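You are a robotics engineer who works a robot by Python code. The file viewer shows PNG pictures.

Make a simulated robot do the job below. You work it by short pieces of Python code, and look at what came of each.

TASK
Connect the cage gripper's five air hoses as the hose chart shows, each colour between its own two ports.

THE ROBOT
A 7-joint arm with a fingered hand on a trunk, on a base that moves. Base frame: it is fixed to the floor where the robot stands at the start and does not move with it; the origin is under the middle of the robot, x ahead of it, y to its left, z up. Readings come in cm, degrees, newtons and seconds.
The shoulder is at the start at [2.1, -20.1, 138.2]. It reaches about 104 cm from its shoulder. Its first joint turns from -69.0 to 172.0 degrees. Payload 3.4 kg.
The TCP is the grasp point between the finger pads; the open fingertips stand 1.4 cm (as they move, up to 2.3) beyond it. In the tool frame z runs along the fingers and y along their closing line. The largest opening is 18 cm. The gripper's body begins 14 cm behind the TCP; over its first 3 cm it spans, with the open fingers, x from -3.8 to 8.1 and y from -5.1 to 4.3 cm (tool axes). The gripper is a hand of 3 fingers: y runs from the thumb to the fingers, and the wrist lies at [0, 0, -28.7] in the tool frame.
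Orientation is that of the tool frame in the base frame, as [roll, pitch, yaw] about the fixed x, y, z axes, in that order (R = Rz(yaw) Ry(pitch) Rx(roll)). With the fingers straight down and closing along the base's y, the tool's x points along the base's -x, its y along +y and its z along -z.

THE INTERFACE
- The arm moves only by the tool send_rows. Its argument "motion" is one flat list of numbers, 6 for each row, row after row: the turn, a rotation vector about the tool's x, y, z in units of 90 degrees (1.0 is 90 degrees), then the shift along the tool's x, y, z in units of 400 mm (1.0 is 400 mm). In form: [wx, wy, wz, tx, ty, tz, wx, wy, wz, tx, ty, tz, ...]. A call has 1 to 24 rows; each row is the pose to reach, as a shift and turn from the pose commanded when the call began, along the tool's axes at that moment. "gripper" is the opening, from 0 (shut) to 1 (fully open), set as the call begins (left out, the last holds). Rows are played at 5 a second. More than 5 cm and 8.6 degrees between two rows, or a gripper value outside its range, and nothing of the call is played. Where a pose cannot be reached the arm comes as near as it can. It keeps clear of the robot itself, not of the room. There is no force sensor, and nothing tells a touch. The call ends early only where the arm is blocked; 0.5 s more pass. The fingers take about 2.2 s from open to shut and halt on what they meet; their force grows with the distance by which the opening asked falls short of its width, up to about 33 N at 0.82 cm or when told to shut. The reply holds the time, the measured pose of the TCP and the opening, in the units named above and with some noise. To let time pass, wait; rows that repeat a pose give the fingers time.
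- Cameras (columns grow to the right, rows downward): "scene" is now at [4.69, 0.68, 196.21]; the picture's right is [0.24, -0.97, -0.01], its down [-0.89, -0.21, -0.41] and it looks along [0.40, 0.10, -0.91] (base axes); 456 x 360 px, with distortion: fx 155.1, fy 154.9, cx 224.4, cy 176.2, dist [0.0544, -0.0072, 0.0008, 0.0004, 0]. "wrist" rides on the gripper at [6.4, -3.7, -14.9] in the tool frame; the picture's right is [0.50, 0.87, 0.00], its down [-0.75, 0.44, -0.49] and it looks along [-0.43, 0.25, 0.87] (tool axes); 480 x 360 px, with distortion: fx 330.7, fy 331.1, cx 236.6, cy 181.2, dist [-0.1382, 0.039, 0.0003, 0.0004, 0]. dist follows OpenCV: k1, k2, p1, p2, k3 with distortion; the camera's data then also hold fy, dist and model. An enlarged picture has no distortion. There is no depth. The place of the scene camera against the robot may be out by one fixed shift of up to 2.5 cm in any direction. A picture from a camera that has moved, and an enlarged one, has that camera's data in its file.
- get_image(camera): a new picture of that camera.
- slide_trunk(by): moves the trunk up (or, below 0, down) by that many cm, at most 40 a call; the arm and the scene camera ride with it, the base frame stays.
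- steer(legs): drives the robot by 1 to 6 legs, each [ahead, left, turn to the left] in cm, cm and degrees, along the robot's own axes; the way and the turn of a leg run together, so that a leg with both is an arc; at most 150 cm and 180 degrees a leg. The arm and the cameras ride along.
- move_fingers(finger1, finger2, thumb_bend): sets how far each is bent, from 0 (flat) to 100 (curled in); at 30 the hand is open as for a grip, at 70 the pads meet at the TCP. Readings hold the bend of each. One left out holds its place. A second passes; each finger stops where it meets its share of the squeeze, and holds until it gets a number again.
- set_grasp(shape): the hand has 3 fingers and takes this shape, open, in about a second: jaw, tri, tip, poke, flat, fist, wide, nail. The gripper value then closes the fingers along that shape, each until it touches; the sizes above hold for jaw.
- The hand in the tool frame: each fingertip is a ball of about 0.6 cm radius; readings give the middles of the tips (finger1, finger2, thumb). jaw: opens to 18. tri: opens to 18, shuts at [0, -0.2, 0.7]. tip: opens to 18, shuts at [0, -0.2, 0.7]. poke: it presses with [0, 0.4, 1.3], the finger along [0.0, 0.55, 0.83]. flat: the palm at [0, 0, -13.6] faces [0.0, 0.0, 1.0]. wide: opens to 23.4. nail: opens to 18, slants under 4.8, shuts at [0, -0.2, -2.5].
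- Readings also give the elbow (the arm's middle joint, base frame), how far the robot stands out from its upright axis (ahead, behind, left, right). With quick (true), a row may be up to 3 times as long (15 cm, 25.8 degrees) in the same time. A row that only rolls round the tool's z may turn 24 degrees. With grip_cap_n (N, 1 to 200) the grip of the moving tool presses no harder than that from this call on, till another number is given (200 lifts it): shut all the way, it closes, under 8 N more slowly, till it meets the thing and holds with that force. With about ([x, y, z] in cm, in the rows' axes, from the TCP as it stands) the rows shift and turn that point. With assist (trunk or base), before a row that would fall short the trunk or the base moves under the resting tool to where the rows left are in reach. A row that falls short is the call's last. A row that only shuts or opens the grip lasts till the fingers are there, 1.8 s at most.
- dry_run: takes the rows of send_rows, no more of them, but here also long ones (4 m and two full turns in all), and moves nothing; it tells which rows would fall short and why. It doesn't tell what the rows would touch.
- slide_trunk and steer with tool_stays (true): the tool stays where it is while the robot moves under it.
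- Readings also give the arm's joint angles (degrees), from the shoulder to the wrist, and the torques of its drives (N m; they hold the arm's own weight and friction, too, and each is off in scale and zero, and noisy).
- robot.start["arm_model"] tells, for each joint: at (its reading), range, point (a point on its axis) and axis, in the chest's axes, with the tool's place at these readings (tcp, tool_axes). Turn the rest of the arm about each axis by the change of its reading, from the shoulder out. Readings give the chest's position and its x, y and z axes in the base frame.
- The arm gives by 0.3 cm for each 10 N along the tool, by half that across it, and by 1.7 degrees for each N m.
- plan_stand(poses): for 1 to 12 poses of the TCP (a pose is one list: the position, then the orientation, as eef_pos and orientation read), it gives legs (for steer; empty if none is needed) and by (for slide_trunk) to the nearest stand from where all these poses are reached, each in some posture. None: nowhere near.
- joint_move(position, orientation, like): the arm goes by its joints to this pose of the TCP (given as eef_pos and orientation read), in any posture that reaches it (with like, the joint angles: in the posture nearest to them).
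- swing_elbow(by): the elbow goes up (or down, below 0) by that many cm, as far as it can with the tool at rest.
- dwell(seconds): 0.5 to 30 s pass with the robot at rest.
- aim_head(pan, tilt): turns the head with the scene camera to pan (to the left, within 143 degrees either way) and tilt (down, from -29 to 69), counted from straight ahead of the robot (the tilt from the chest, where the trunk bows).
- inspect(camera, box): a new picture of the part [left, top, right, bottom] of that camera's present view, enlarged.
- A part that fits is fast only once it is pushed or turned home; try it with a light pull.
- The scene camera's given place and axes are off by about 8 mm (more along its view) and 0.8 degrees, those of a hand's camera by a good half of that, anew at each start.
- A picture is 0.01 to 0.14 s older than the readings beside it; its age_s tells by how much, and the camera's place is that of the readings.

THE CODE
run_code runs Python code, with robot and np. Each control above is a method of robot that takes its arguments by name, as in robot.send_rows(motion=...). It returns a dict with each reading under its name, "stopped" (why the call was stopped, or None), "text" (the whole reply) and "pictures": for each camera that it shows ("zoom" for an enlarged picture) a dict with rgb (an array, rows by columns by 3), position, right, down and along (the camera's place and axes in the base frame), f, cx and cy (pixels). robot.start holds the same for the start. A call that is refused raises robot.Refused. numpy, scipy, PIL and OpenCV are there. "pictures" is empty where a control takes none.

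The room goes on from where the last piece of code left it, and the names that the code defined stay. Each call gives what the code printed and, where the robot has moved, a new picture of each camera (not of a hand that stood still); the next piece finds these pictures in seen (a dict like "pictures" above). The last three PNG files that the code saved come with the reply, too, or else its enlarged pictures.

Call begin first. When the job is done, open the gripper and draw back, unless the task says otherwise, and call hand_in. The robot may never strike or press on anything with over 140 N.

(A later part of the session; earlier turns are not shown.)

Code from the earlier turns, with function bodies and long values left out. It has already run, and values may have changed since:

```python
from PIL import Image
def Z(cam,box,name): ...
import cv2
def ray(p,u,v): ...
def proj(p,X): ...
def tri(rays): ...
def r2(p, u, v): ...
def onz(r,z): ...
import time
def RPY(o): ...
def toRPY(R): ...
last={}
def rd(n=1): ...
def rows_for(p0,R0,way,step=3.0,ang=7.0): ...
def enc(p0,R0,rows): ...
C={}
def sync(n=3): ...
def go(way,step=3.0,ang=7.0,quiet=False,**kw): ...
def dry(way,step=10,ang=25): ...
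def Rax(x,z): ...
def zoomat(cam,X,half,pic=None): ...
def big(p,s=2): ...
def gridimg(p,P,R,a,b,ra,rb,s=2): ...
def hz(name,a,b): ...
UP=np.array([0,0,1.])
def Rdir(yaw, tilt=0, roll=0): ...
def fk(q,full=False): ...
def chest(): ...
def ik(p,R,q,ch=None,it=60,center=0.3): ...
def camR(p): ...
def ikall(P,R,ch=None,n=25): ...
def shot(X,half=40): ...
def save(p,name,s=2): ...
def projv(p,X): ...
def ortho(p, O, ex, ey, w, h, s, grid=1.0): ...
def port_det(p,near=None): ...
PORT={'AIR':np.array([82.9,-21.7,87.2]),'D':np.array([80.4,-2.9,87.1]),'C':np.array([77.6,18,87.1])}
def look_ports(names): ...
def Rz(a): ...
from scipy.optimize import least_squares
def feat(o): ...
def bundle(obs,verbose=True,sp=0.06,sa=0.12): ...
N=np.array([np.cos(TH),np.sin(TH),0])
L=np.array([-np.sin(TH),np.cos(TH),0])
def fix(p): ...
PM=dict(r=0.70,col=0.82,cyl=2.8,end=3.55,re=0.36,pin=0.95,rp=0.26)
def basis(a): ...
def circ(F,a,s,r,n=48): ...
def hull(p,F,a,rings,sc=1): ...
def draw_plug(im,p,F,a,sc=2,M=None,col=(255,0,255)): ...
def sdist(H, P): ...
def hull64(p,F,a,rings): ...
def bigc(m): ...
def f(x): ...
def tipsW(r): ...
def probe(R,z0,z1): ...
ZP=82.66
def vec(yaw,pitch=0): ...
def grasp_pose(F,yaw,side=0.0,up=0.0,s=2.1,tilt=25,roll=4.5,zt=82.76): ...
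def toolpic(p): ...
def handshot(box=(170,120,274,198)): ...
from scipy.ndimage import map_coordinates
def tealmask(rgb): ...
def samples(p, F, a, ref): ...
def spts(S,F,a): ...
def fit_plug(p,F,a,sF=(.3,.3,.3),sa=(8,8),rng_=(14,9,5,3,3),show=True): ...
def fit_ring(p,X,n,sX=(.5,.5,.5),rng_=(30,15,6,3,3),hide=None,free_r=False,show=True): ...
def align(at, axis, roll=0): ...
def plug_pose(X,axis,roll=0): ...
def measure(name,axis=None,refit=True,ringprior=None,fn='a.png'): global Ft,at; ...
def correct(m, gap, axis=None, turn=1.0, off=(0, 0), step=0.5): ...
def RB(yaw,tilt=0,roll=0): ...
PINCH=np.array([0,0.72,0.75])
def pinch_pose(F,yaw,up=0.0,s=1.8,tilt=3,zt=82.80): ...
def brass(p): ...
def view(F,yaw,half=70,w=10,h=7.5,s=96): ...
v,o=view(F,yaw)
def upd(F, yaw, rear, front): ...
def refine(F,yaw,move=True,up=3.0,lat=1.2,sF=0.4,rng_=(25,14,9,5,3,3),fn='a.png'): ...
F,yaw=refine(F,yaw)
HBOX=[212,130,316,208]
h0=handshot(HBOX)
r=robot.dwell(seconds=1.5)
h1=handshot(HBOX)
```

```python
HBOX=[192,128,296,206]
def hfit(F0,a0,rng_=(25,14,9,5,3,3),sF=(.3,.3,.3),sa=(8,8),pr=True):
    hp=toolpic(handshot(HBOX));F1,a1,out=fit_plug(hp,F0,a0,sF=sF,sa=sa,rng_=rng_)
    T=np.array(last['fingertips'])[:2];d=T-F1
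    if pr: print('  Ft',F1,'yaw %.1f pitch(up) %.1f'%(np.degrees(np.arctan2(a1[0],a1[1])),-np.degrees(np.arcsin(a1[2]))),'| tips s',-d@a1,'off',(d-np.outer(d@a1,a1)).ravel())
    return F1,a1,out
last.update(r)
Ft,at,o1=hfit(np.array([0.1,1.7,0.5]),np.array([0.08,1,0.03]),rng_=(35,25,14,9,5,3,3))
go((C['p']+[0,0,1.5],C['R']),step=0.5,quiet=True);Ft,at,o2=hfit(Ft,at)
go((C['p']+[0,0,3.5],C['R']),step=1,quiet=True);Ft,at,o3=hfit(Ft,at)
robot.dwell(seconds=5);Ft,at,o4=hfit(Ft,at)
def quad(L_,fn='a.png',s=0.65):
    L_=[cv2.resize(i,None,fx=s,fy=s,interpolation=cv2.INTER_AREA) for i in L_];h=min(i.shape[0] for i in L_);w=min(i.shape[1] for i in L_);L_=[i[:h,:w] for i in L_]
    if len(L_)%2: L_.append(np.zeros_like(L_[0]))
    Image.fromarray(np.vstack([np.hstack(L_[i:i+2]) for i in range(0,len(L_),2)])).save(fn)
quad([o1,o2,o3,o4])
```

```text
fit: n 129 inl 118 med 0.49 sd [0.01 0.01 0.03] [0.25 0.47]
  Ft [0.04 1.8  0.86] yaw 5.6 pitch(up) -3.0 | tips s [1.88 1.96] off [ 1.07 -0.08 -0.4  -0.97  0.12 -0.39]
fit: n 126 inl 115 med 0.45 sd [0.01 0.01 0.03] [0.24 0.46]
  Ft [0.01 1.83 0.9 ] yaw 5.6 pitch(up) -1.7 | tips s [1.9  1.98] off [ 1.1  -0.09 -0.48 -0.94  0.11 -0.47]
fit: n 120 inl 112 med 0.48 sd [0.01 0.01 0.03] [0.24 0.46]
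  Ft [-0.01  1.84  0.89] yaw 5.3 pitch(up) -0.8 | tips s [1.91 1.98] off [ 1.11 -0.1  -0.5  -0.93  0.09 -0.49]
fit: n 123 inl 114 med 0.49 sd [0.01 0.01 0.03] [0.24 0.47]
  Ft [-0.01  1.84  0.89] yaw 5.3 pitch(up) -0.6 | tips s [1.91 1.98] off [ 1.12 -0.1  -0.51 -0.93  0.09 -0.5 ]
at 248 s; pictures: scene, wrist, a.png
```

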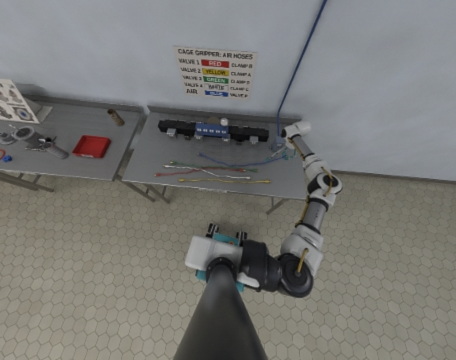

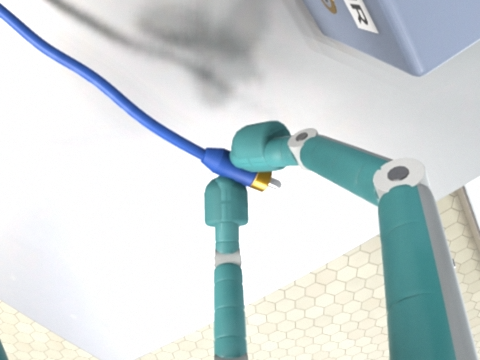

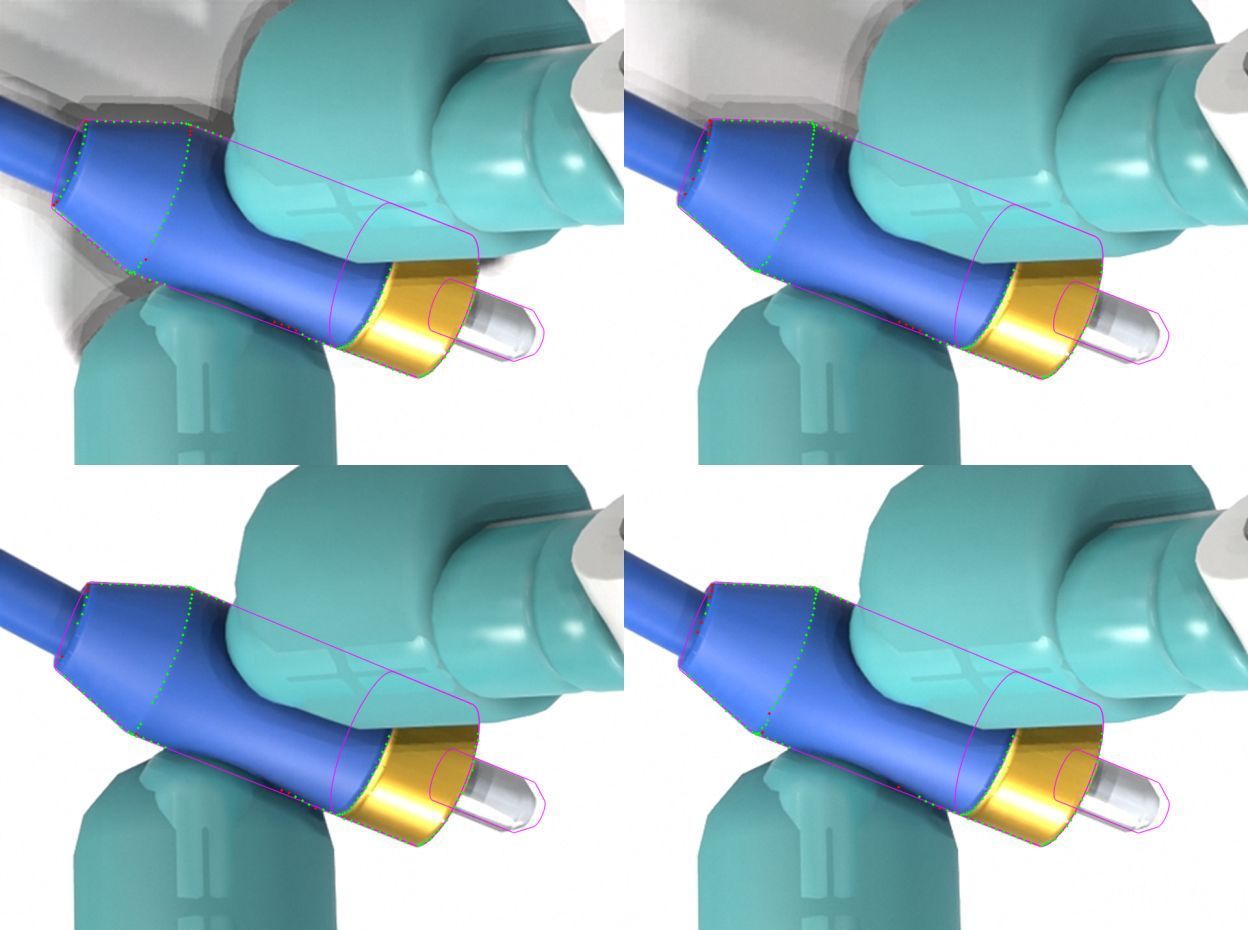

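```python
go((C['p']-[0,0,4.95],C['R']),step=1,quiet=True)
r=robot.move_fingers(finger1=62,finger2=62);r=robot.dwell(seconds=0.5);print(r['bend'],r['fingertips'])
hp=fix(handshot(HBOX));Fw=C['p']+C['R']@Ft;aw=C['R']@at
F,a,o1=fit_plug(hp,[Fw[0],Fw[1],ZP],aw*[1,1,0],sF=(.4,.4,.02),sa=(10,.5),rng_=(35,25,14,9,5,3,3));yaw=np.degrees(np.arctan2(a[1],a[0]));print(F,yaw)
go(pinch_pose(F,yaw,0.3),quiet=True);go(pinch_pose(F,yaw,0.05),quiet=True)
outs=[]
Ft=C['R'].T@(F-C['p']);at=C['R'].T@a
for b in (66,68,70):
    r=robot.move_fingers(finger1=b,finger2=b);r=robot.dwell(seconds=1);last.update(r);print(b,r['bend'],r['fingertips'])
    Ft,at,o=hfit(Ft,at);outs.append(o)
quad([o1]+outs)
```

```text
[62.0, 62.0, 1.0] [[2.1, 1.17, 0.69], [-2.15, 1.16, 0.76], [-0.03, -13.81, -1.54]]
fit: n 196 inl 172 med 0.49 sd [0.   0.01 0.02] [0.16 0.3 ]
[ 75.49 -29.21  82.65] -58.460657576941074
66 [66.0, 66.0, 1.0] [[1.32, 0.85, 0.72], [-1.33, 0.76, 0.69], [-0.03, -13.81, -1.54]]
fit: n 168 inl 152 med 0.53 sd [0.01 0.01 0.03] [0.21 0.45]
  Ft [-0.14  2.8   1.11] yaw 0.0 pitch(up) -3.6 | tips s [1.97 2.07] off [ 1.46  0.02 -0.27 -1.19  0.02 -0.29]
68 [68.0, 68.0, 1.0] [[1.12, 0.45, 0.72], [-1.11, 0.38, 0.74], [-0.03, -13.81, -1.54]]
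fit: n 142 inl 132 med 0.52 sd [0.01 0.01 0.03] [0.23 0.51]
  Ft [-0.15  2.54  1.11] yaw -0.4 pitch(up) -2.5 | tips s [2.11 2.17] off [ 1.26  0.02 -0.3  -0.97  0.01 -0.28]
70 [67.0, 68.0, 1.0] [[1.14, 0.43, 0.99], [-0.98, 0.38, 1.01], [-0.03, -13.81, -1.54]]
fit: n 141 inl 122 med 0.48 sd [0.01 0.01 0.03] [0.21 0.48]
  Ft [-0.09  2.49  1.28] yaw 0.0 pitch(up) -1.9 | tips s [2.07 2.12] off [ 1.24  0.01 -0.22 -0.88  0.01 -0.2 ]
at 259 s; pictures: scene, wrist, a.png
```

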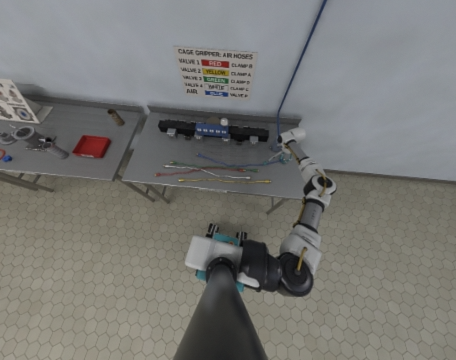

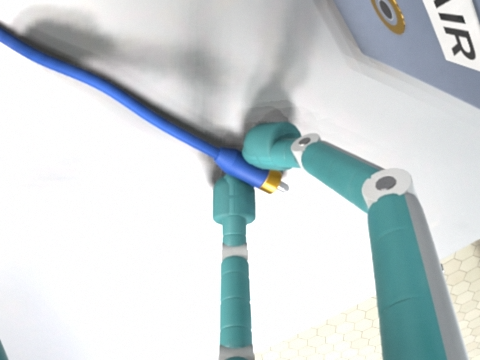

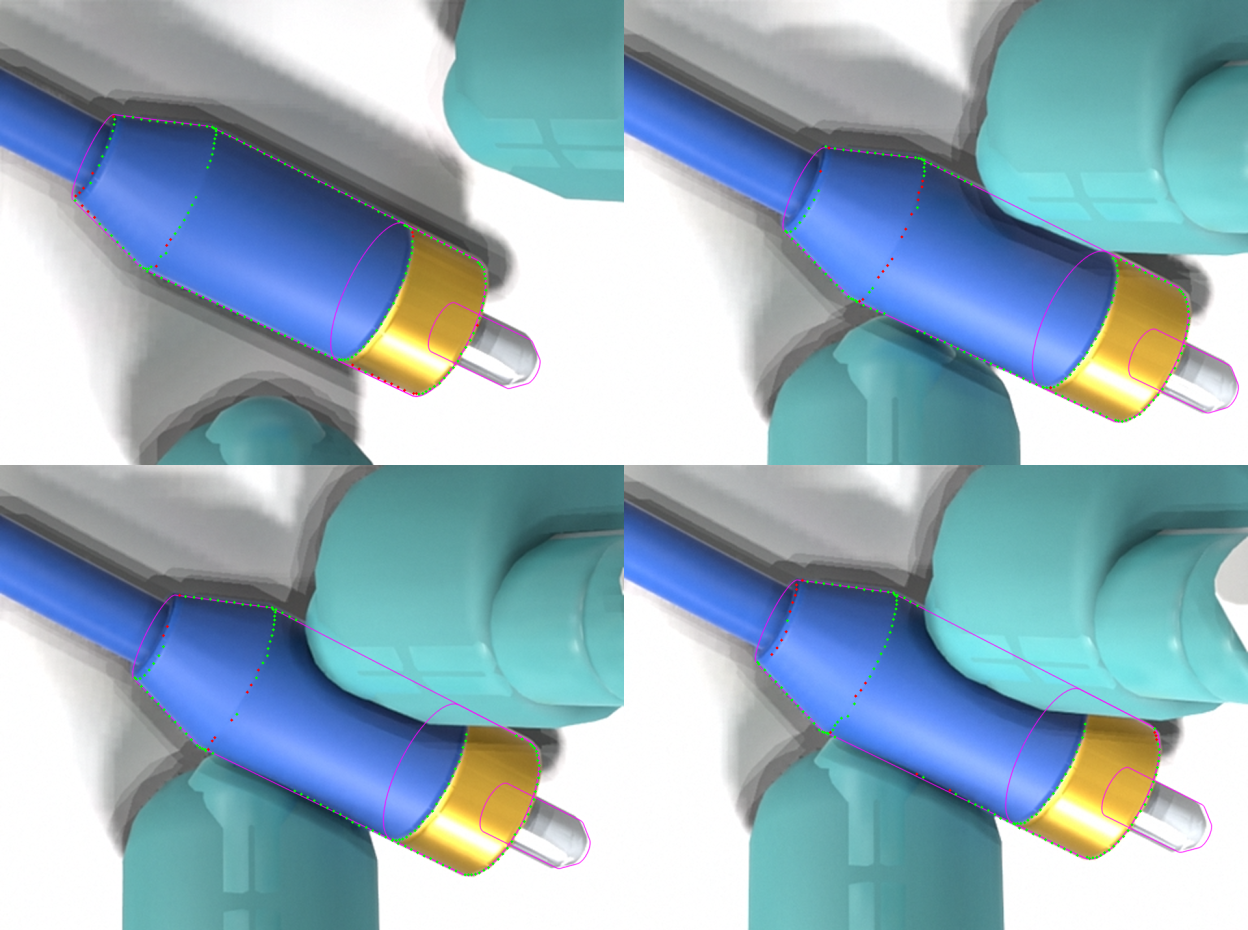

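```python
outs=[]
go((C['p']+[0,0,1.5],C['R']),step=0.5,quiet=True);Ft,at,o=hfit(Ft,at);outs.append(o);print(last['fingertips'])
go((C['p']+[-1.5,1,3.5],C['R']),step=1,quiet=True);Ft,at,o=hfit(Ft,at);outs.append(o)
def plug_pose(X,axis,roll=0):
    R=align(at,axis,roll);return np.array(X)-R@Ft,R
go([plug_pose([75,-25,87.5],vec(-25))],step=1.5,ang=5);Ft,at,o=hfit(Ft,at);outs.append(o)
go([plug_pose(PORT['AIR']-N*5,N)],step=1.5,ang=5);Ft,at,o=hfit(Ft,at);outs.append(o);print(last['fingertips'])
quad(outs)
```

```text
fit: n 138 inl 129 med 0.50 sd [0.01 0.01 0.03] [0.22 0.47]
  Ft [-0.06  2.5   1.28] yaw 0.3 pitch(up) -0.7 | tips s [2.06 2.13] off [ 1.21 -0.   -0.26 -0.91  0.01 -0.24]
[[1.14, 0.43, 0.99], [-0.98, 0.38, 1.01], [-0.03, -13.81, -1.54]]
fit: n 135 inl 128 med 0.49 sd [0.01 0.01 0.03] [0.21 0.46]
  Ft [-0.03  2.51  1.2 ] yaw 0.3 pitch(up) 0.9 | tips s [2.07 2.13] off [ 1.19 -0.01 -0.24 -0.93  0.   -0.22]
at [72.68, -23.99, 88.74] err [-0.09 -0.08  0.  ] [0.29 0.13 0.14] w 13.0 q [82.5, 27.1, -90.6, 60.0, 86.3, -82.7, 58.4]
fit: n 134 inl 125 med 0.47 sd [0.01 0.01 0.03] [0.19 0.42]
  Ft [-0.04  2.49  1.16] yaw -0.3 pitch(up) 1.1 | tips s [2.07 2.1 ] off [ 1.17  0.   -0.21 -0.95 -0.01 -0.19]
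at [74.17, -23.12, 88.58] err [-0.18 -0.02 -0.13] [-0.05  0.29 -0.12] w 13.19 q [82.2, 21.6, -90.3, 50.7, 86.1, -83.3, 20.9]
fit: n 139 inl 125 med 0.45 sd [0.01 0.01 0.03] [0.17 0.43]
  Ft [-0.58  2.57  1.13] yaw -14.6 pitch(up) 5.7 | tips s [2.29 1.99] off [ 1.12  0.26 -0.32 -0.9  -0.27 -0.32]
[[1.11, 0.62, 1.04], [-0.98, 0.38, 1.01], [-0.03, -13.81, -1.54]]
at 266 s; pictures: scene, wrist, a.png
```

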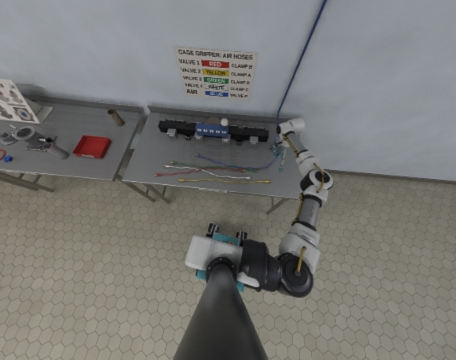

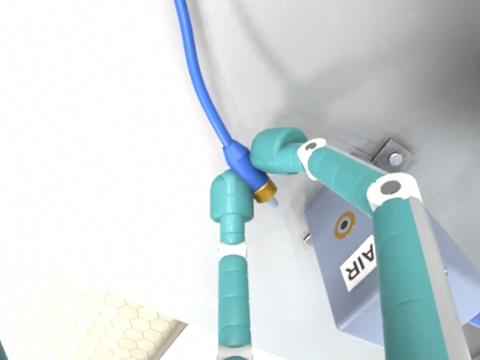

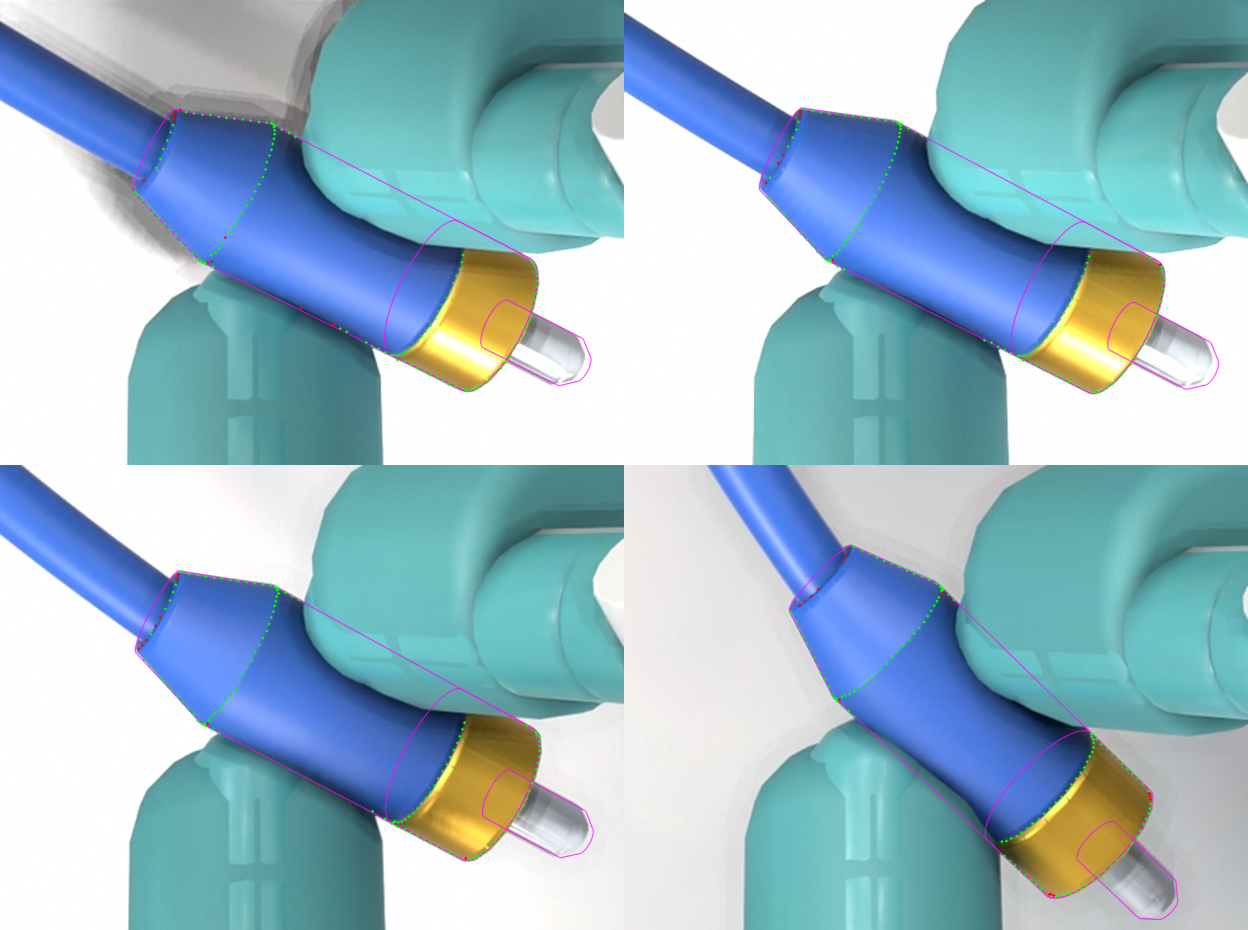

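```python
for i in range(3):
    robot.dwell(seconds=3);Ft,at,o=hfit(Ft,at)
def top(O,w,h,s,fn='b.png',z=82.3,grid=5):
    p=robot.get_image(camera='scene')['pictures']['scene'];O=np.array([O[0],O[1],z],float)
    uv=np.array([proj(p,O+L*i*w/2+N*j*h/2) for i in(-1,1) for j in(-1,1)]);c=(uv.min(0)+uv.max(0))/2;hw=max(38,np.ptp(uv[:,0])/2,np.ptp(uv[:,1])/2*456/360)
    hw=min(hw,227);hh=hw*360/456;c=np.clip(c,[hw,hh],[456-hw,360-hh])
    zz=robot.inspect(camera='scene',box=[float(c[0]-hw),float(c[1]-hh),float(c[0]+hw),float(c[1]+hh)])['pictures']['zoom']
    zz=fixs(zz);im=ortho(zz,O,[0,-1,0],[1,0,0],w,h,s,grid=grid)
    for i in np.arange(-int(w/2/10)*10,w/2,10): cv2.putText(im,'%d'%(O[1]-i),(int((w/2+i)*s)-8,12),0,0.4,(255,255,0),1)
    for j in np.arange(-int(h/2/10)*10,h/2,10): cv2.putText(im,'%d'%(O[0]+j),(2,int((h/2-j)*s)+4),0,0.4,(255,255,0),1)
    Image.fromarray(im).save(fn);return zz
SC=np.array([-0.6,-0.5,0.4])
def fixs(p):
    q=dict(p);q['position']=p['position']+SC;return q
top([65,0],80,50,12);
```

```text
fit: n 36 inl 24 med 0.88 sd [0.08 0.03 0.2 ] [1.26 2.68]
  Ft [-2.12  1.52  0.38] yaw -42.5 pitch(up) 22.1 | tips s [2.88 1.73] off [ 1.42  1.07 -0.42  0.05  0.04 -0.02]
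fit: n 46 inl 32 med 0.98 sd [0.09 0.03 0.21] [0.77 1.83]
  Ft [-2.43  0.95  0.18] yaw -54.4 pitch(up) 39.8 | tips s [2.91 1.69] off [ 1.72  0.97 -1.    0.39  0.19 -0.25]
fit: n 49 inl 36 med 0.97 sd [0.09 0.03 0.2 ] [0.6  1.77]
  Ft [-2.56  0.97  0.45] yaw -55.4 pitch(up) 39.1 | tips s [2.87 1.62] off [ 1.83  0.91 -1.22  0.54  0.12 -0.46]
at 276 s; pictures: scene, wrist, b.png
```

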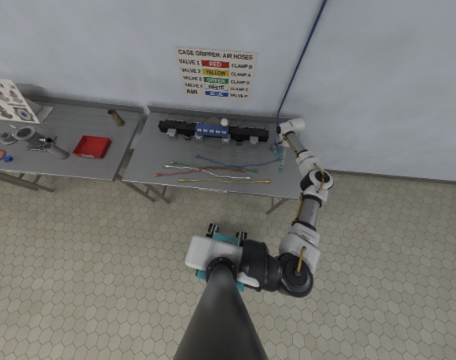

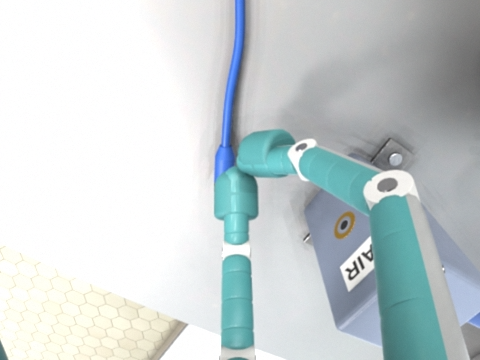

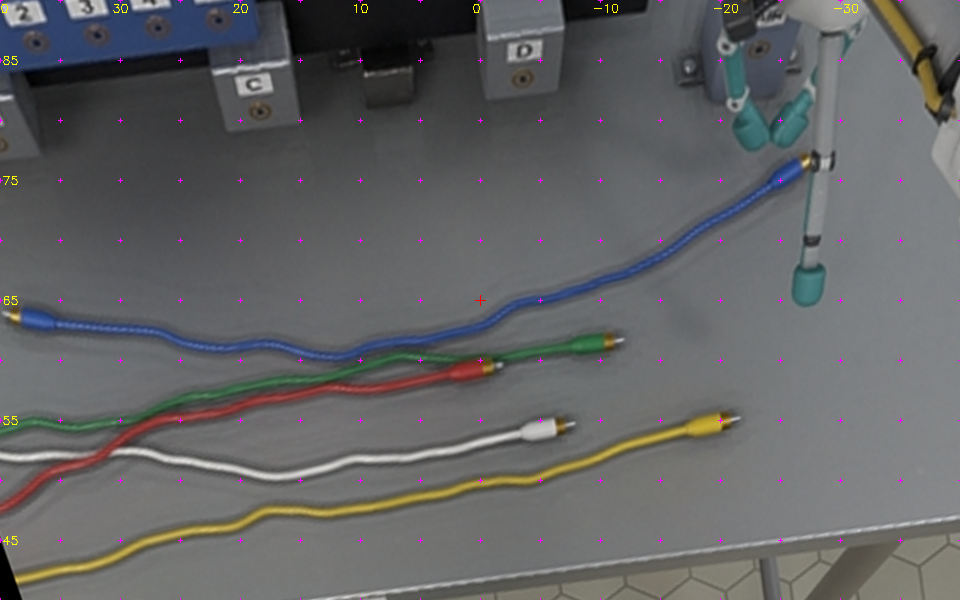

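```python
go((C['p']-N*2+UP*3,C['R']),quiet=True)
r=robot.move_fingers(finger1=70,finger2=70,thumb_bend=52);r=robot.dwell(seconds=1.5);print(r['bend'],r['fingertips'])
GP=dict(s=1.75,tilt=17,roll=2,zt=82.74)
def gp(F,yaw,side=0,up=0,**k): return grasp_pose(F,yaw,side,up,**dict(GP,**k))
def refine(F,yaw,move=True,up=3.0,sF=0.4,rng_=(25,14,9,5,3,3),fn='a.png'):
    if move: go(gp(F,yaw,0.6,up),quiet=True)
    robot.dwell(seconds=0.5)
    v=fix(shot(np.array(F)-vec(yaw)*1.5,56))
    F1,a1,out=fit_plug(v,F,vec(yaw),sF=(sF,sF,0.02),sa=(10,0.5),rng_=rng_);Image.fromarray(out).save(fn)
    y1=np.degrees(np.arctan2(a1[1],a1[0]));print('F',F1,'yaw %.1f'%y1,'change',F1-F,'%.1f'%(y1-yaw));return F1,y1
F=np.array([76.6,-27.5,ZP]);yaw=-55
go(gp(F-[1,0,0],yaw,0,8),quiet=True);go(gp(F,yaw,0.6,3.5))
v,o=view(F,yaw);Image.fromarray(o).save('a.png')
```

```text
[70.0, 70.0, 52.0] [[0.66, 0.29, 0.65], [-0.63, 0.33, 0.61], [0.04, -4.68, 0.72]]
at [76.6, -24.93, 87.03] err [-0.1   0.1  -0.09] [0.21 0.02 0.14] w 3.54 q [82.5, 25.6, -100.0, 65.7, 70.7, -74.8, 11.0]
at 282 s; pictures: scene, wrist, a.png
```

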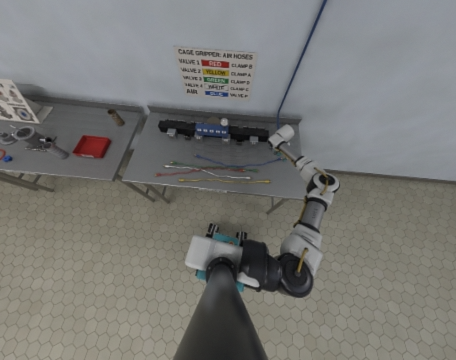

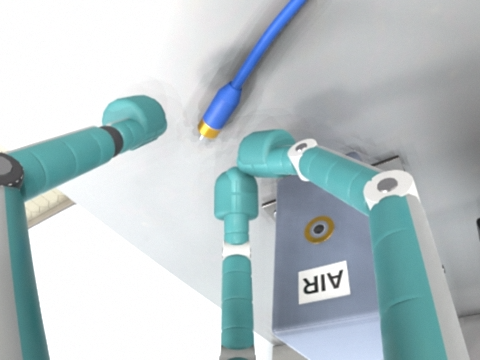

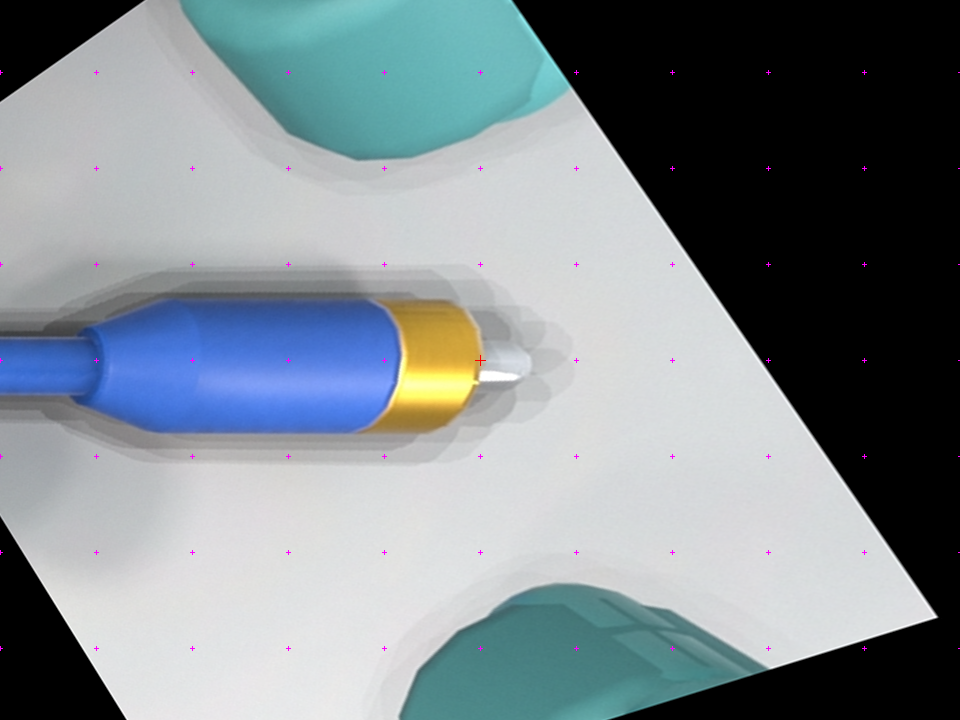

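```python
HBOX=[166,118,274,199]
def hfit(F0,a0,rng_=(25,14,9,5,3,3),sF=(.3,.3,.3),sa=(8,8),pr=True):
    hp=toolpic(handshot(HBOX));F1,a1,out=fit_plug(hp,F0,a0,sF=sF,sa=sa,rng_=rng_)
    T=np.array(last['fingertips']);d=T-F1;l=np.cross(a1,[0,0,1.]);l/=np.linalg.norm(l);u=np.cross(a1,l)
    if pr: print('  Ft',F1,'yaw %.1f tilt %.1f'%(np.degrees(np.arctan2(a1[1],-a1[0])),np.degrees(np.arcsin(a1[2]))),'| tips s',-d@a1,'left',d@l,'up',d@u)
    return F1,a1,out
F,yaw=refine(F-vec(yaw)*0.42,yaw,move=False)
r=robot.move_fingers(thumb_bend=58)
go(gp(F,yaw,0.3,0.8),quiet=True);go(gp(F,yaw,0.3,0.05),quiet=True);print(tipsW(last)[:,2],last['joint torques'])
Ft=C['R'].T@(F-C['p']);at=C['R'].T@vec(yaw)
Ft,at,o1=hfit(Ft,at)
Image.fromarray(o1).save('a.png')
```

```text
fit: n 192 inl 185 med 0.48 sd [0.01 0.01 0.02] [0.1  0.22]
F [ 76.27 -27.11  82.58] yaw -54.8 change [-0.09  0.05 -0.08] 0.2
[82.84 83.25 82.85] [25.75, 1.14, 6.82, -1.88, -1.12, 0.09, -0.09]
fit: n 159 inl 130 med 0.50 sd [0.02 0.01 0.04] [0.12 0.36]
  Ft [-1.55 -1.12  2.21] yaw 3.4 tilt 32.9 | tips s [2.63 1.57 2.2 ] left [ 1.53  1.5  -2.38] up [0.16 0.89 0.38]
at 285 s; pictures: scene, wrist, a.png
```

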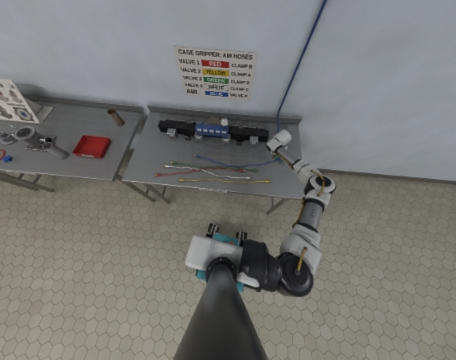

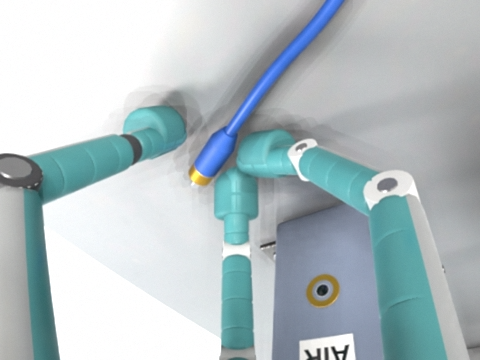

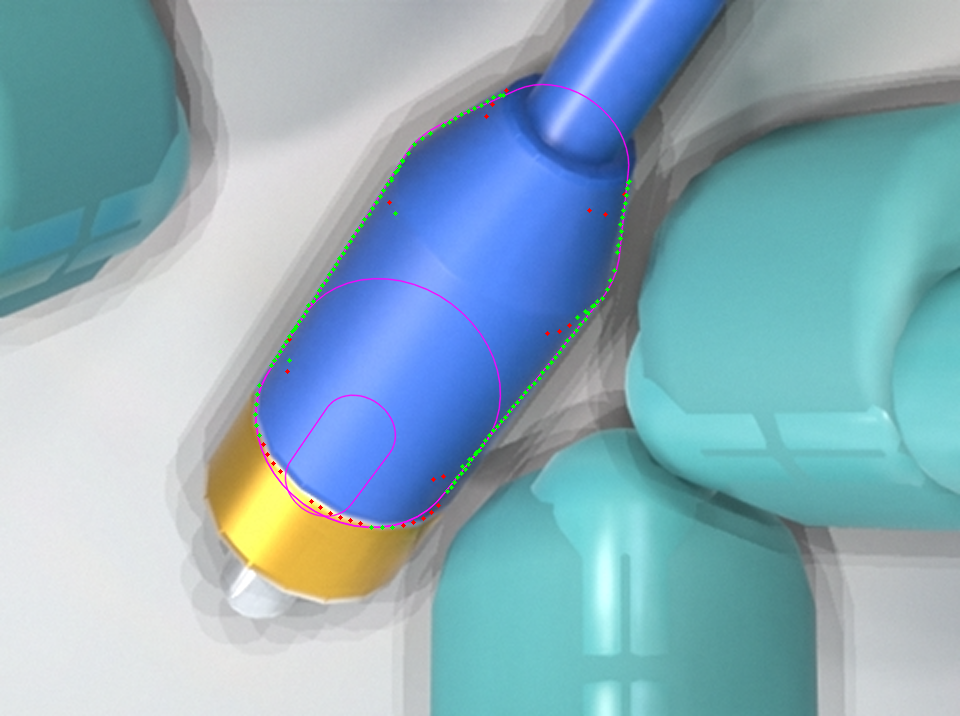

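```python
import inspect as _i
src=r'''
def fit1(p,pre,F,a,Fp,ap,sF,sa,rng_):
    ch,bad,br=pre;H,W=bad.shape
    F0=np.array(Fp,float);a0,e1,e2=basis(np.array(ap,float));a=np.array(a,float)/np.linalg.norm(a)
    x=np.r_[(F-a*1.8)-(F0-a0*1.8),a@e1/(a@a0),a@e2/(a@a0)]
    def pose(x):
        aa=a0+e1*x[3]+e2*x[4];aa/=np.linalg.norm(aa);return F0-a0*1.8+x[:3]+aa*1.8,aa
    ii=lambda Y:(np.clip(Y[:,1],0,H-1).astype(int),np.clip(Y[:,0],0,W-1).astype(int))
    for k in rng_:
        F,a=pose(x);S=samples(p,F,a,a0);X,T=spts(S,F,a)
        uv=np.c_[projv(p,X)];t=np.c_[projv(p,X+0.01*T)]-uv;t/=np.linalg.norm(t,axis=1)[:,None];n=np.c_[-t[:,1],t[:,0]]
        fw=np.c_[projv(p,X+0.01*a)]-uv;n*=np.where((fw*n).sum(1)<0,-1,1)[:,None]
        d=np.arange(-k-1,k+1.01,0.5);G=0
        for o in(-2,0,2):
            Q=uv[:,None]+n[:,None]*d[None,:,None]+t[:,None]*o
            G=G+np.stack([map_coordinates(ch[...,i],[Q[...,1],Q[...,0]],order=1,mode='nearest') for i in range(3)],-1)/3
        g=np.linalg.norm(G[:,4:]-G[:,:-4],axis=2);d=d[2:-2]
        circ_=S[:,3]==0;front=circ_&(S[:,0]==0);colr=circ_&(S[:,0]==PM['col'])
        Q=uv[:,None]+n[:,None]*(d[None,:,None]+5);bf=map_coordinates(br,[Q[...,1],Q[...,0]],order=0,mode='nearest')
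        Q=uv[:,None]+n[:,None]*(d[None,:,None]-5);bb=map_coordinates(br,[Q[...,1],Q[...,0]],order=0,mode='nearest')
        g[front]*=(bb[front]>0)*np.where(bf[front]>0,0.3,1);g[colr]*=(bf[colr]>0)
        j=np.argmax(g*(1-0.3*(d/k)**2),1);gm=g[np.arange(len(j)),j];Y=uv+n*d[j][:,None]
        ok=(gm>0.02)&(bad[ii(Y)]==0)&(bad[ii(uv)]==0)&(j>0)&(j<len(d)-1)&(uv[:,0]>3)&(uv[:,0]<W-3)&(uv[:,1]>3)&(uv[:,1]<H-3)
        w=np.clip(gm/0.08,0.3,1)[ok];S,Y,n=S[ok],Y[ok],n[ok];key=(front|colr)[ok]
        def f(x):
            X,_=spts(S,*pose(x));e=((np.c_[projv(p,X)]-Y)*n).sum(1);c=max(1.0,k/4)
            return np.r_[w*np.sign(e)*c*np.sqrt(np.log1p((e/c)**2))/1.2,x[:3]/np.array(sF),x[3:]/np.radians(sa)]
        s=least_squares(f,x,x_scale=0.01,max_nfev=15);x=s.x
    F,a=pose(x);X,_=spts(S,F,a);e=((np.c_[projv(p,X)]-Y)*n).sum(1)
    return ((abs(e)<1.5)*w*(1+key)).sum(),F,a,Y,e,s
FIT={}
def fit_plug(p,F,a,sF=(.3,.3,.3),sa=(8,8),rng_=None,show=True,wide=False):
    F=np.array(F,float);a,e1,e2=basis(np.array(a,float))
    im=cv2.GaussianBlur(p['rgb'].astype(np.float32),(0,0),0.8);lg=np.log(im+25)
    ch=np.dstack([lg.mean(2)*0.6,(lg[...,0]-lg[...,2]),(lg[...,1]-(lg[...,0]+lg[...,2])/2)])
    pre=(ch,cv2.dilate(tealmask(p['rgb']),np.ones((7,7))),brass(p))
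    res=[fit1(p,pre,F,a,F,a,sF,sa,r_) for r_ in((5,3,3),(12,8,5,3,3),(24,14,8,5,3,3))]
    res+=[fit1(p,pre,F+a*da+e1*dl,a,F,a,sF,sa,(14,8,5,3,3)) for da,dl in ([(.3,0),(-.3,0),(0,.25),(0,-.25)]+([(.3,.3),(-.3,.3),(.3,-.3),(-.3,-.3),(.6,0),(-.6,0)] if wide else []))]
    sc,F,a,Y,e,s=max(res,key=lambda r:r[0]);sd=np.sqrt(np.diag(np.linalg.inv(s.jac.T@s.jac)))
    out=draw_plug(big(p),p,F,a);FIT.update(score=sc,inl=(abs(e)<1.5).sum())
    for y,ee in zip(Y,e): cv2.circle(out,tuple(int(round(q)) for q in (y+.5)*2-.5),2,(0,255,0) if abs(ee)<1.5 else (255,0,0),-1)
    if show: print('fit: n',len(e),'inl',(abs(e)<1.5).sum(),'score %.0f'%sc,'sd',sd[:3],np.degrees(sd[3:]))
    return F,a,out
'''
exec(src)
Ft=C['R'].T@(F-C['p']);at=C['R'].T@vec(yaw)
t0=time.time();Ft,at,o1=hfit(Ft,at);print(time.time()-t0)
go(gp(F,yaw,0.0,0.05),quiet=True);Ft,at,o2=hfit(Ft,at)
quad([o1,o2])
```

```text
fit: n 186 inl 173 score 216 sd [0.02 0.01 0.03] [0.09 0.23]
  Ft [-1.98 -1.22  1.71] yaw 0.1 tilt 17.3 | tips s [2.83 1.61 2.15] left [ 1.51  1.55 -2.37] up [0.23 0.65 0.39]
3.024893283843994
fit: n 153 inl 140 score 174 sd [0.02 0.01 0.04] [0.11 0.27]
  Ft [-1.94 -0.97  1.57] yaw -0.0 tilt 16.5 | tips s [2.76 1.53 2.06] left [ 1.26  1.3  -2.62] up [0.14 0.55 0.3 ]
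at 286 s; pictures: scene, wrist, a.png
```

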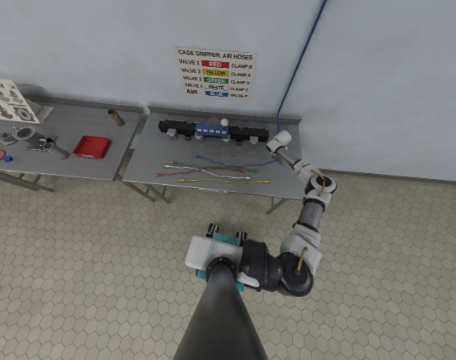

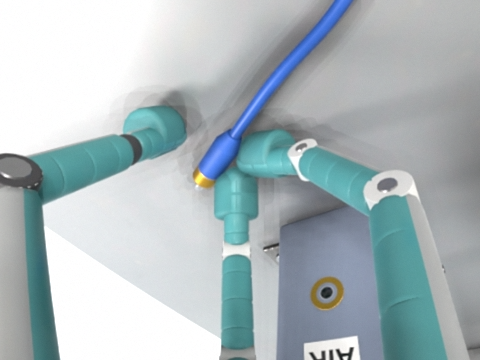

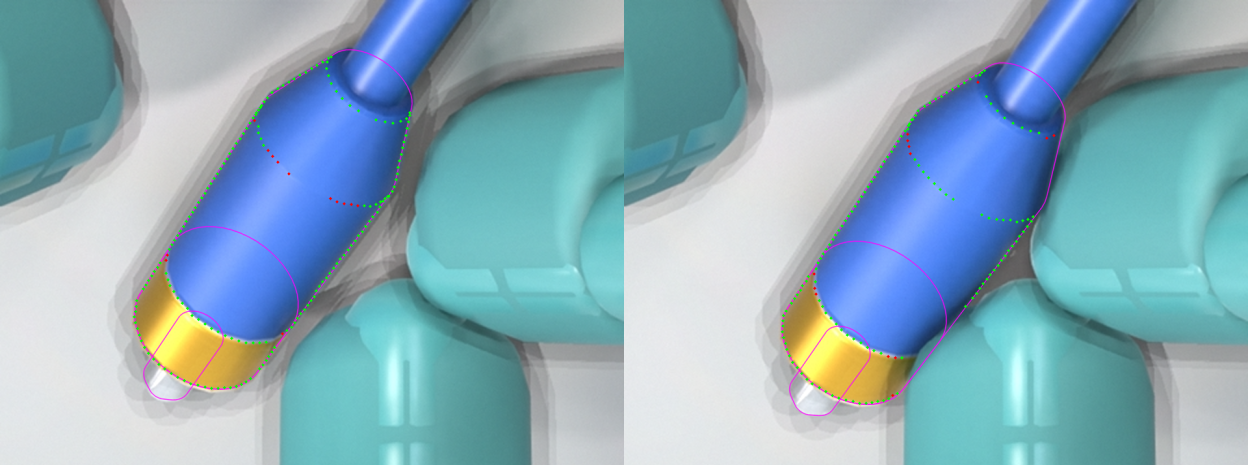

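```python
a=vec(yaw);l=np.cross(UP,a)
go((C['p']+a*0.3+l*0.05-UP*0.05,C['R']),quiet=True);Ft,at,o1=hfit(Ft-C['R'].T@(a*0.3),at);print(tipsW(last)[:,2],last['joint torques'])
r=robot.move_fingers(thumb_bend=63);r=robot.dwell(seconds=0.5);last.update(r);print(r['bend'],r['fingertips'])
r=robot.move_fingers(thumb_bend=72);r=robot.dwell(seconds=1);last.update(r);print(r['bend'],r['fingertips'])
Ft,at,o2=hfit(Ft,at)
quad([o1,o2])
```

```text
fit: n 136 inl 131 score 168 sd [0.02 0.01 0.04] [0.11 0.28]
  Ft [-1.61 -0.93  1.45] yaw 0.4 tilt 17.9 | tips s [2.4  1.18 1.73] left [ 1.23  1.26 -2.65] up [0.07 0.51 0.24]
[82.93 83.34 82.94] [25.1, 0.87, 6.76, -1.75, -1.04, 0.06, -0.15]
[70.0, 70.0, 64.0] [[0.64, 0.36, 0.69], [-0.6, 0.34, 0.76], [0.08, -1.94, 0.84]]
[70.0, 69.0, 67.0] [[0.28, 0.51, 0.84], [-1.0, 0.31, 0.81], [0.01, -1.66, 0.92]]
fit: n 75 inl 59 score 80 sd [0.05 0.02 0.1 ] [0.2  0.53]
  Ft [-1.28 -0.89  0.77] yaw -4.5 tilt 19.1 | tips s [1.55 0.34 1.11] left [ 1.27  1.17 -0.87] up [-0.61 -0.16 -0.54]
at 291 s; pictures: scene, wrist, a.png
```

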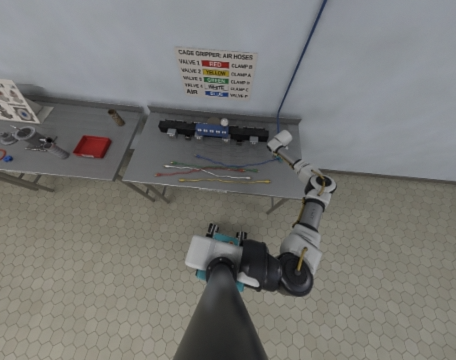

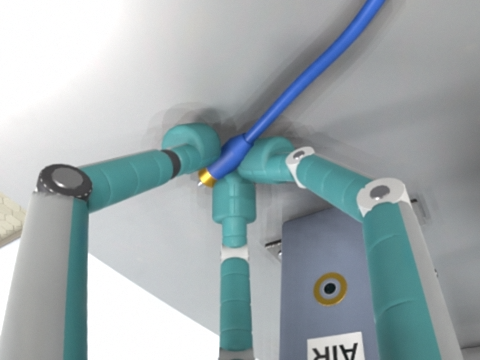

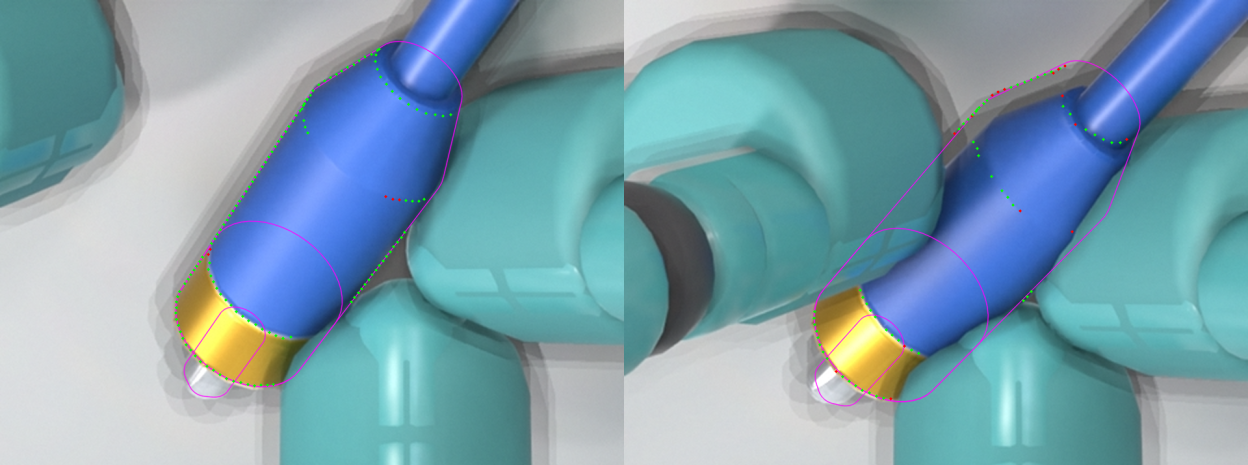

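```python
go((C['p']+UP*1.5,C['R']),step=0.5,quiet=True)
Ft,at,o1=hfit(np.array([-1.7,-1.0,1.45]),np.array([-0.945,-0.13,0.3]),sF=(.2,.2,.1));print(last['fingertips'])
outs=[o1]
def turn_about_plug(d,shift=(0,0,0),**k):
    M=C['p']+C['R']@(Ft-at*1.8);R=Rz(d)@C['R'];go((M+np.array(shift)-R@(Ft-at*1.8),R),step=1,ang=3,quiet=True,**k)
def heading(): 
    a=C['R']@at;return np.degrees([np.arctan2(a[1],a[0]),np.arcsin(a[2])])
for i in range(3):
    turn_about_plug(15,(-1.5,0.5,0));robot.dwell(seconds=1);Ft,at,o=hfit(Ft,at,sF=(.2,.2,.1));outs.append(o);print(heading(),last['fingertips'])
quad(outs)
```

```text
fit: n 72 inl 68 score 92 sd [0.03 0.01 0.07] [0.14 0.48]
  Ft [-1.41 -0.42  1.62] yaw 11.3 tilt 19.2 | tips s [2.35 1.15 1.81] left [ 1.04  0.97 -1.04] up [0.15 0.55 0.05]
[[0.92, 0.18, 0.71], [-0.33, 0.35, 0.72], [0.05, -1.77, 0.98]]
fit: n 97 inl 87 score 108 sd [0.03 0.01 0.07] [0.12 0.38]
  Ft [-1.49 -0.43  1.67] yaw 10.0 tilt 16.3 | tips s [2.38 1.2  1.88] left [ 1.04  0.98 -1.05] up [0.26 0.69 0.17]
[-30.2   0.8] [[0.86, 0.21, 0.75], [-0.38, 0.37, 0.67], [0.05, -1.77, 0.98]]
fit: n 98 inl 91 score 114 sd [0.03 0.01 0.06] [0.11 0.38]
  Ft [-1.56 -0.45  1.77] yaw 8.8 tilt 16.2 | tips s [2.48 1.24 1.94] left [ 1.02  0.9  -1.06] up [0.34 0.74 0.26]
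[-16.35   0.88] [[0.86, 0.21, 0.75], [-0.45, 0.29, 0.72], [0.05, -1.77, 0.98]]
fit: n 90 inl 86 score 109 sd [0.03 0.01 0.06] [0.14 0.35]
  Ft [-1.4   0.03  1.91] yaw 12.0 tilt 16.7 | tips s [2.41 1.18 1.98] left [ 0.65  0.45 -1.46] up [0.48 0.89 0.37]
[1.71 0.31] [[0.86, 0.21, 0.75], [-0.45, 0.29, 0.72], [0.05, -1.77, 0.98]]
at 300 s; pictures: scene, wrist, a.png
```

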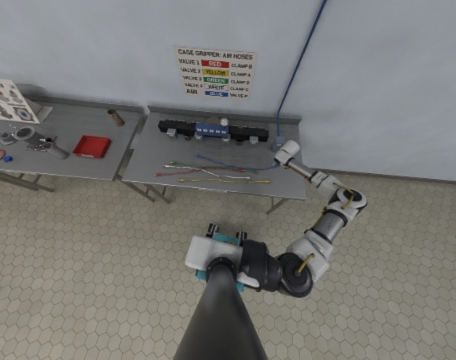

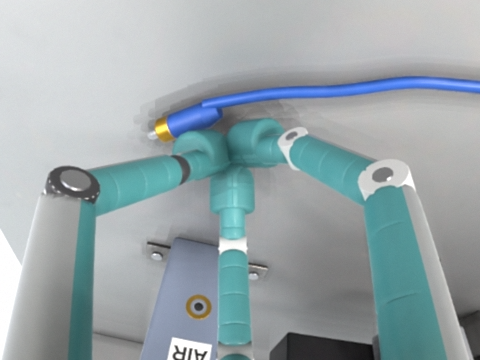

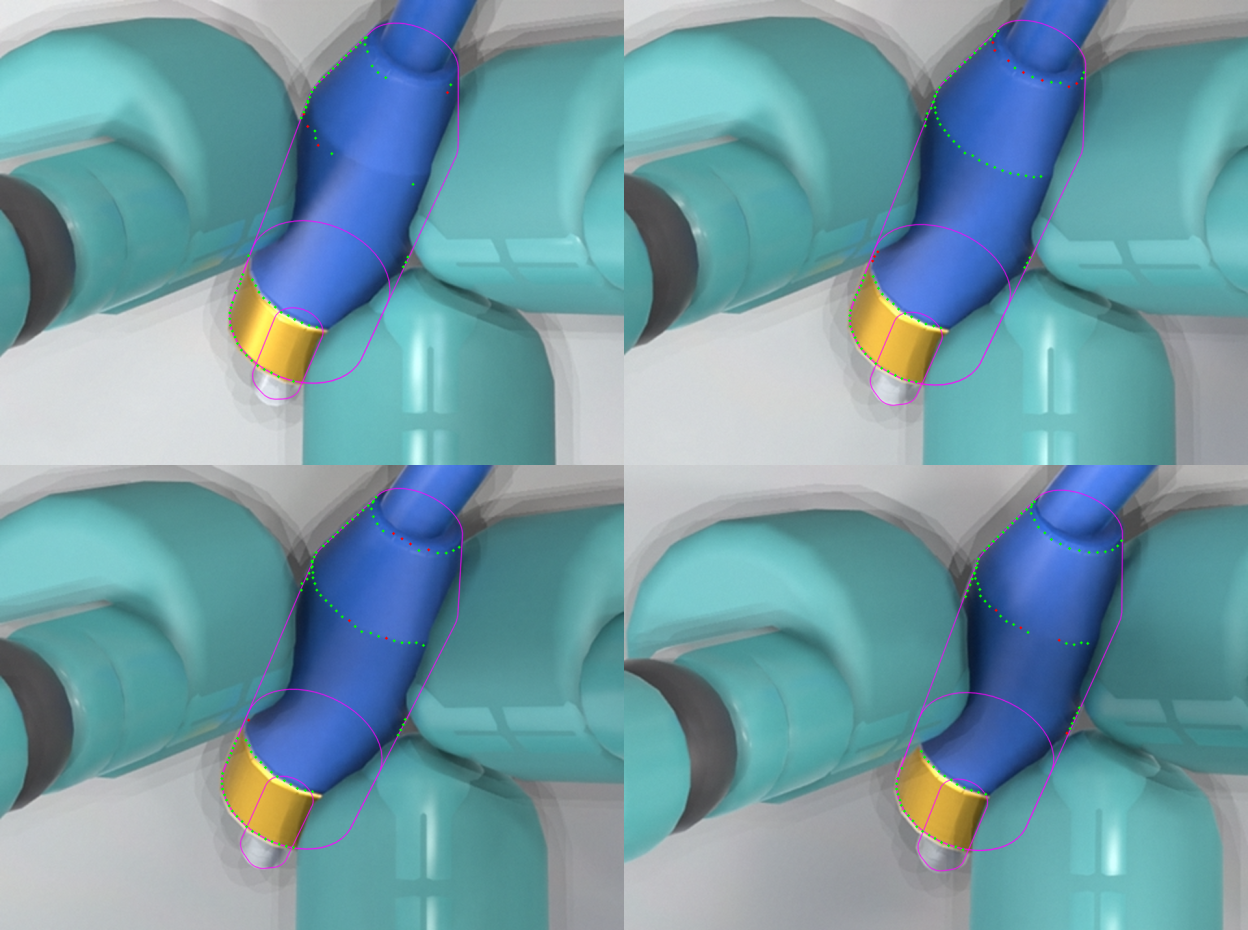

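```python
go((C['p']+UP*2.5,C['R']),quiet=True)
r=robot.move_fingers(finger1=64,finger2=64,thumb_bend=52);r=robot.move_fingers(finger1=70,finger2=70);r=robot.dwell(seconds=1);last.update(r);print(r['bend'],r['fingertips'])
F=np.array([72.5,-27.0,ZP]);yaw=-50
go(gp(F,yaw,0.6,4))
v,o=view(F,yaw);Image.fromarray(o).save('a.png')
```

```text
[70.0, 70.0, 52.0] [[0.59, 0.31, 0.79], [-0.56, 0.32, 0.76], [0.01, -4.76, 0.74]]
at [72.22, -24.47, 87.61] err [-0.16  0.06 -0.01] [ 0.05  0.4  -0.27] w 3.54 q [84.0, 33.0, -101.6, 81.3, 68.7, -75.9, 14.6]
at 306 s; pictures: scene, wrist, a.png
```

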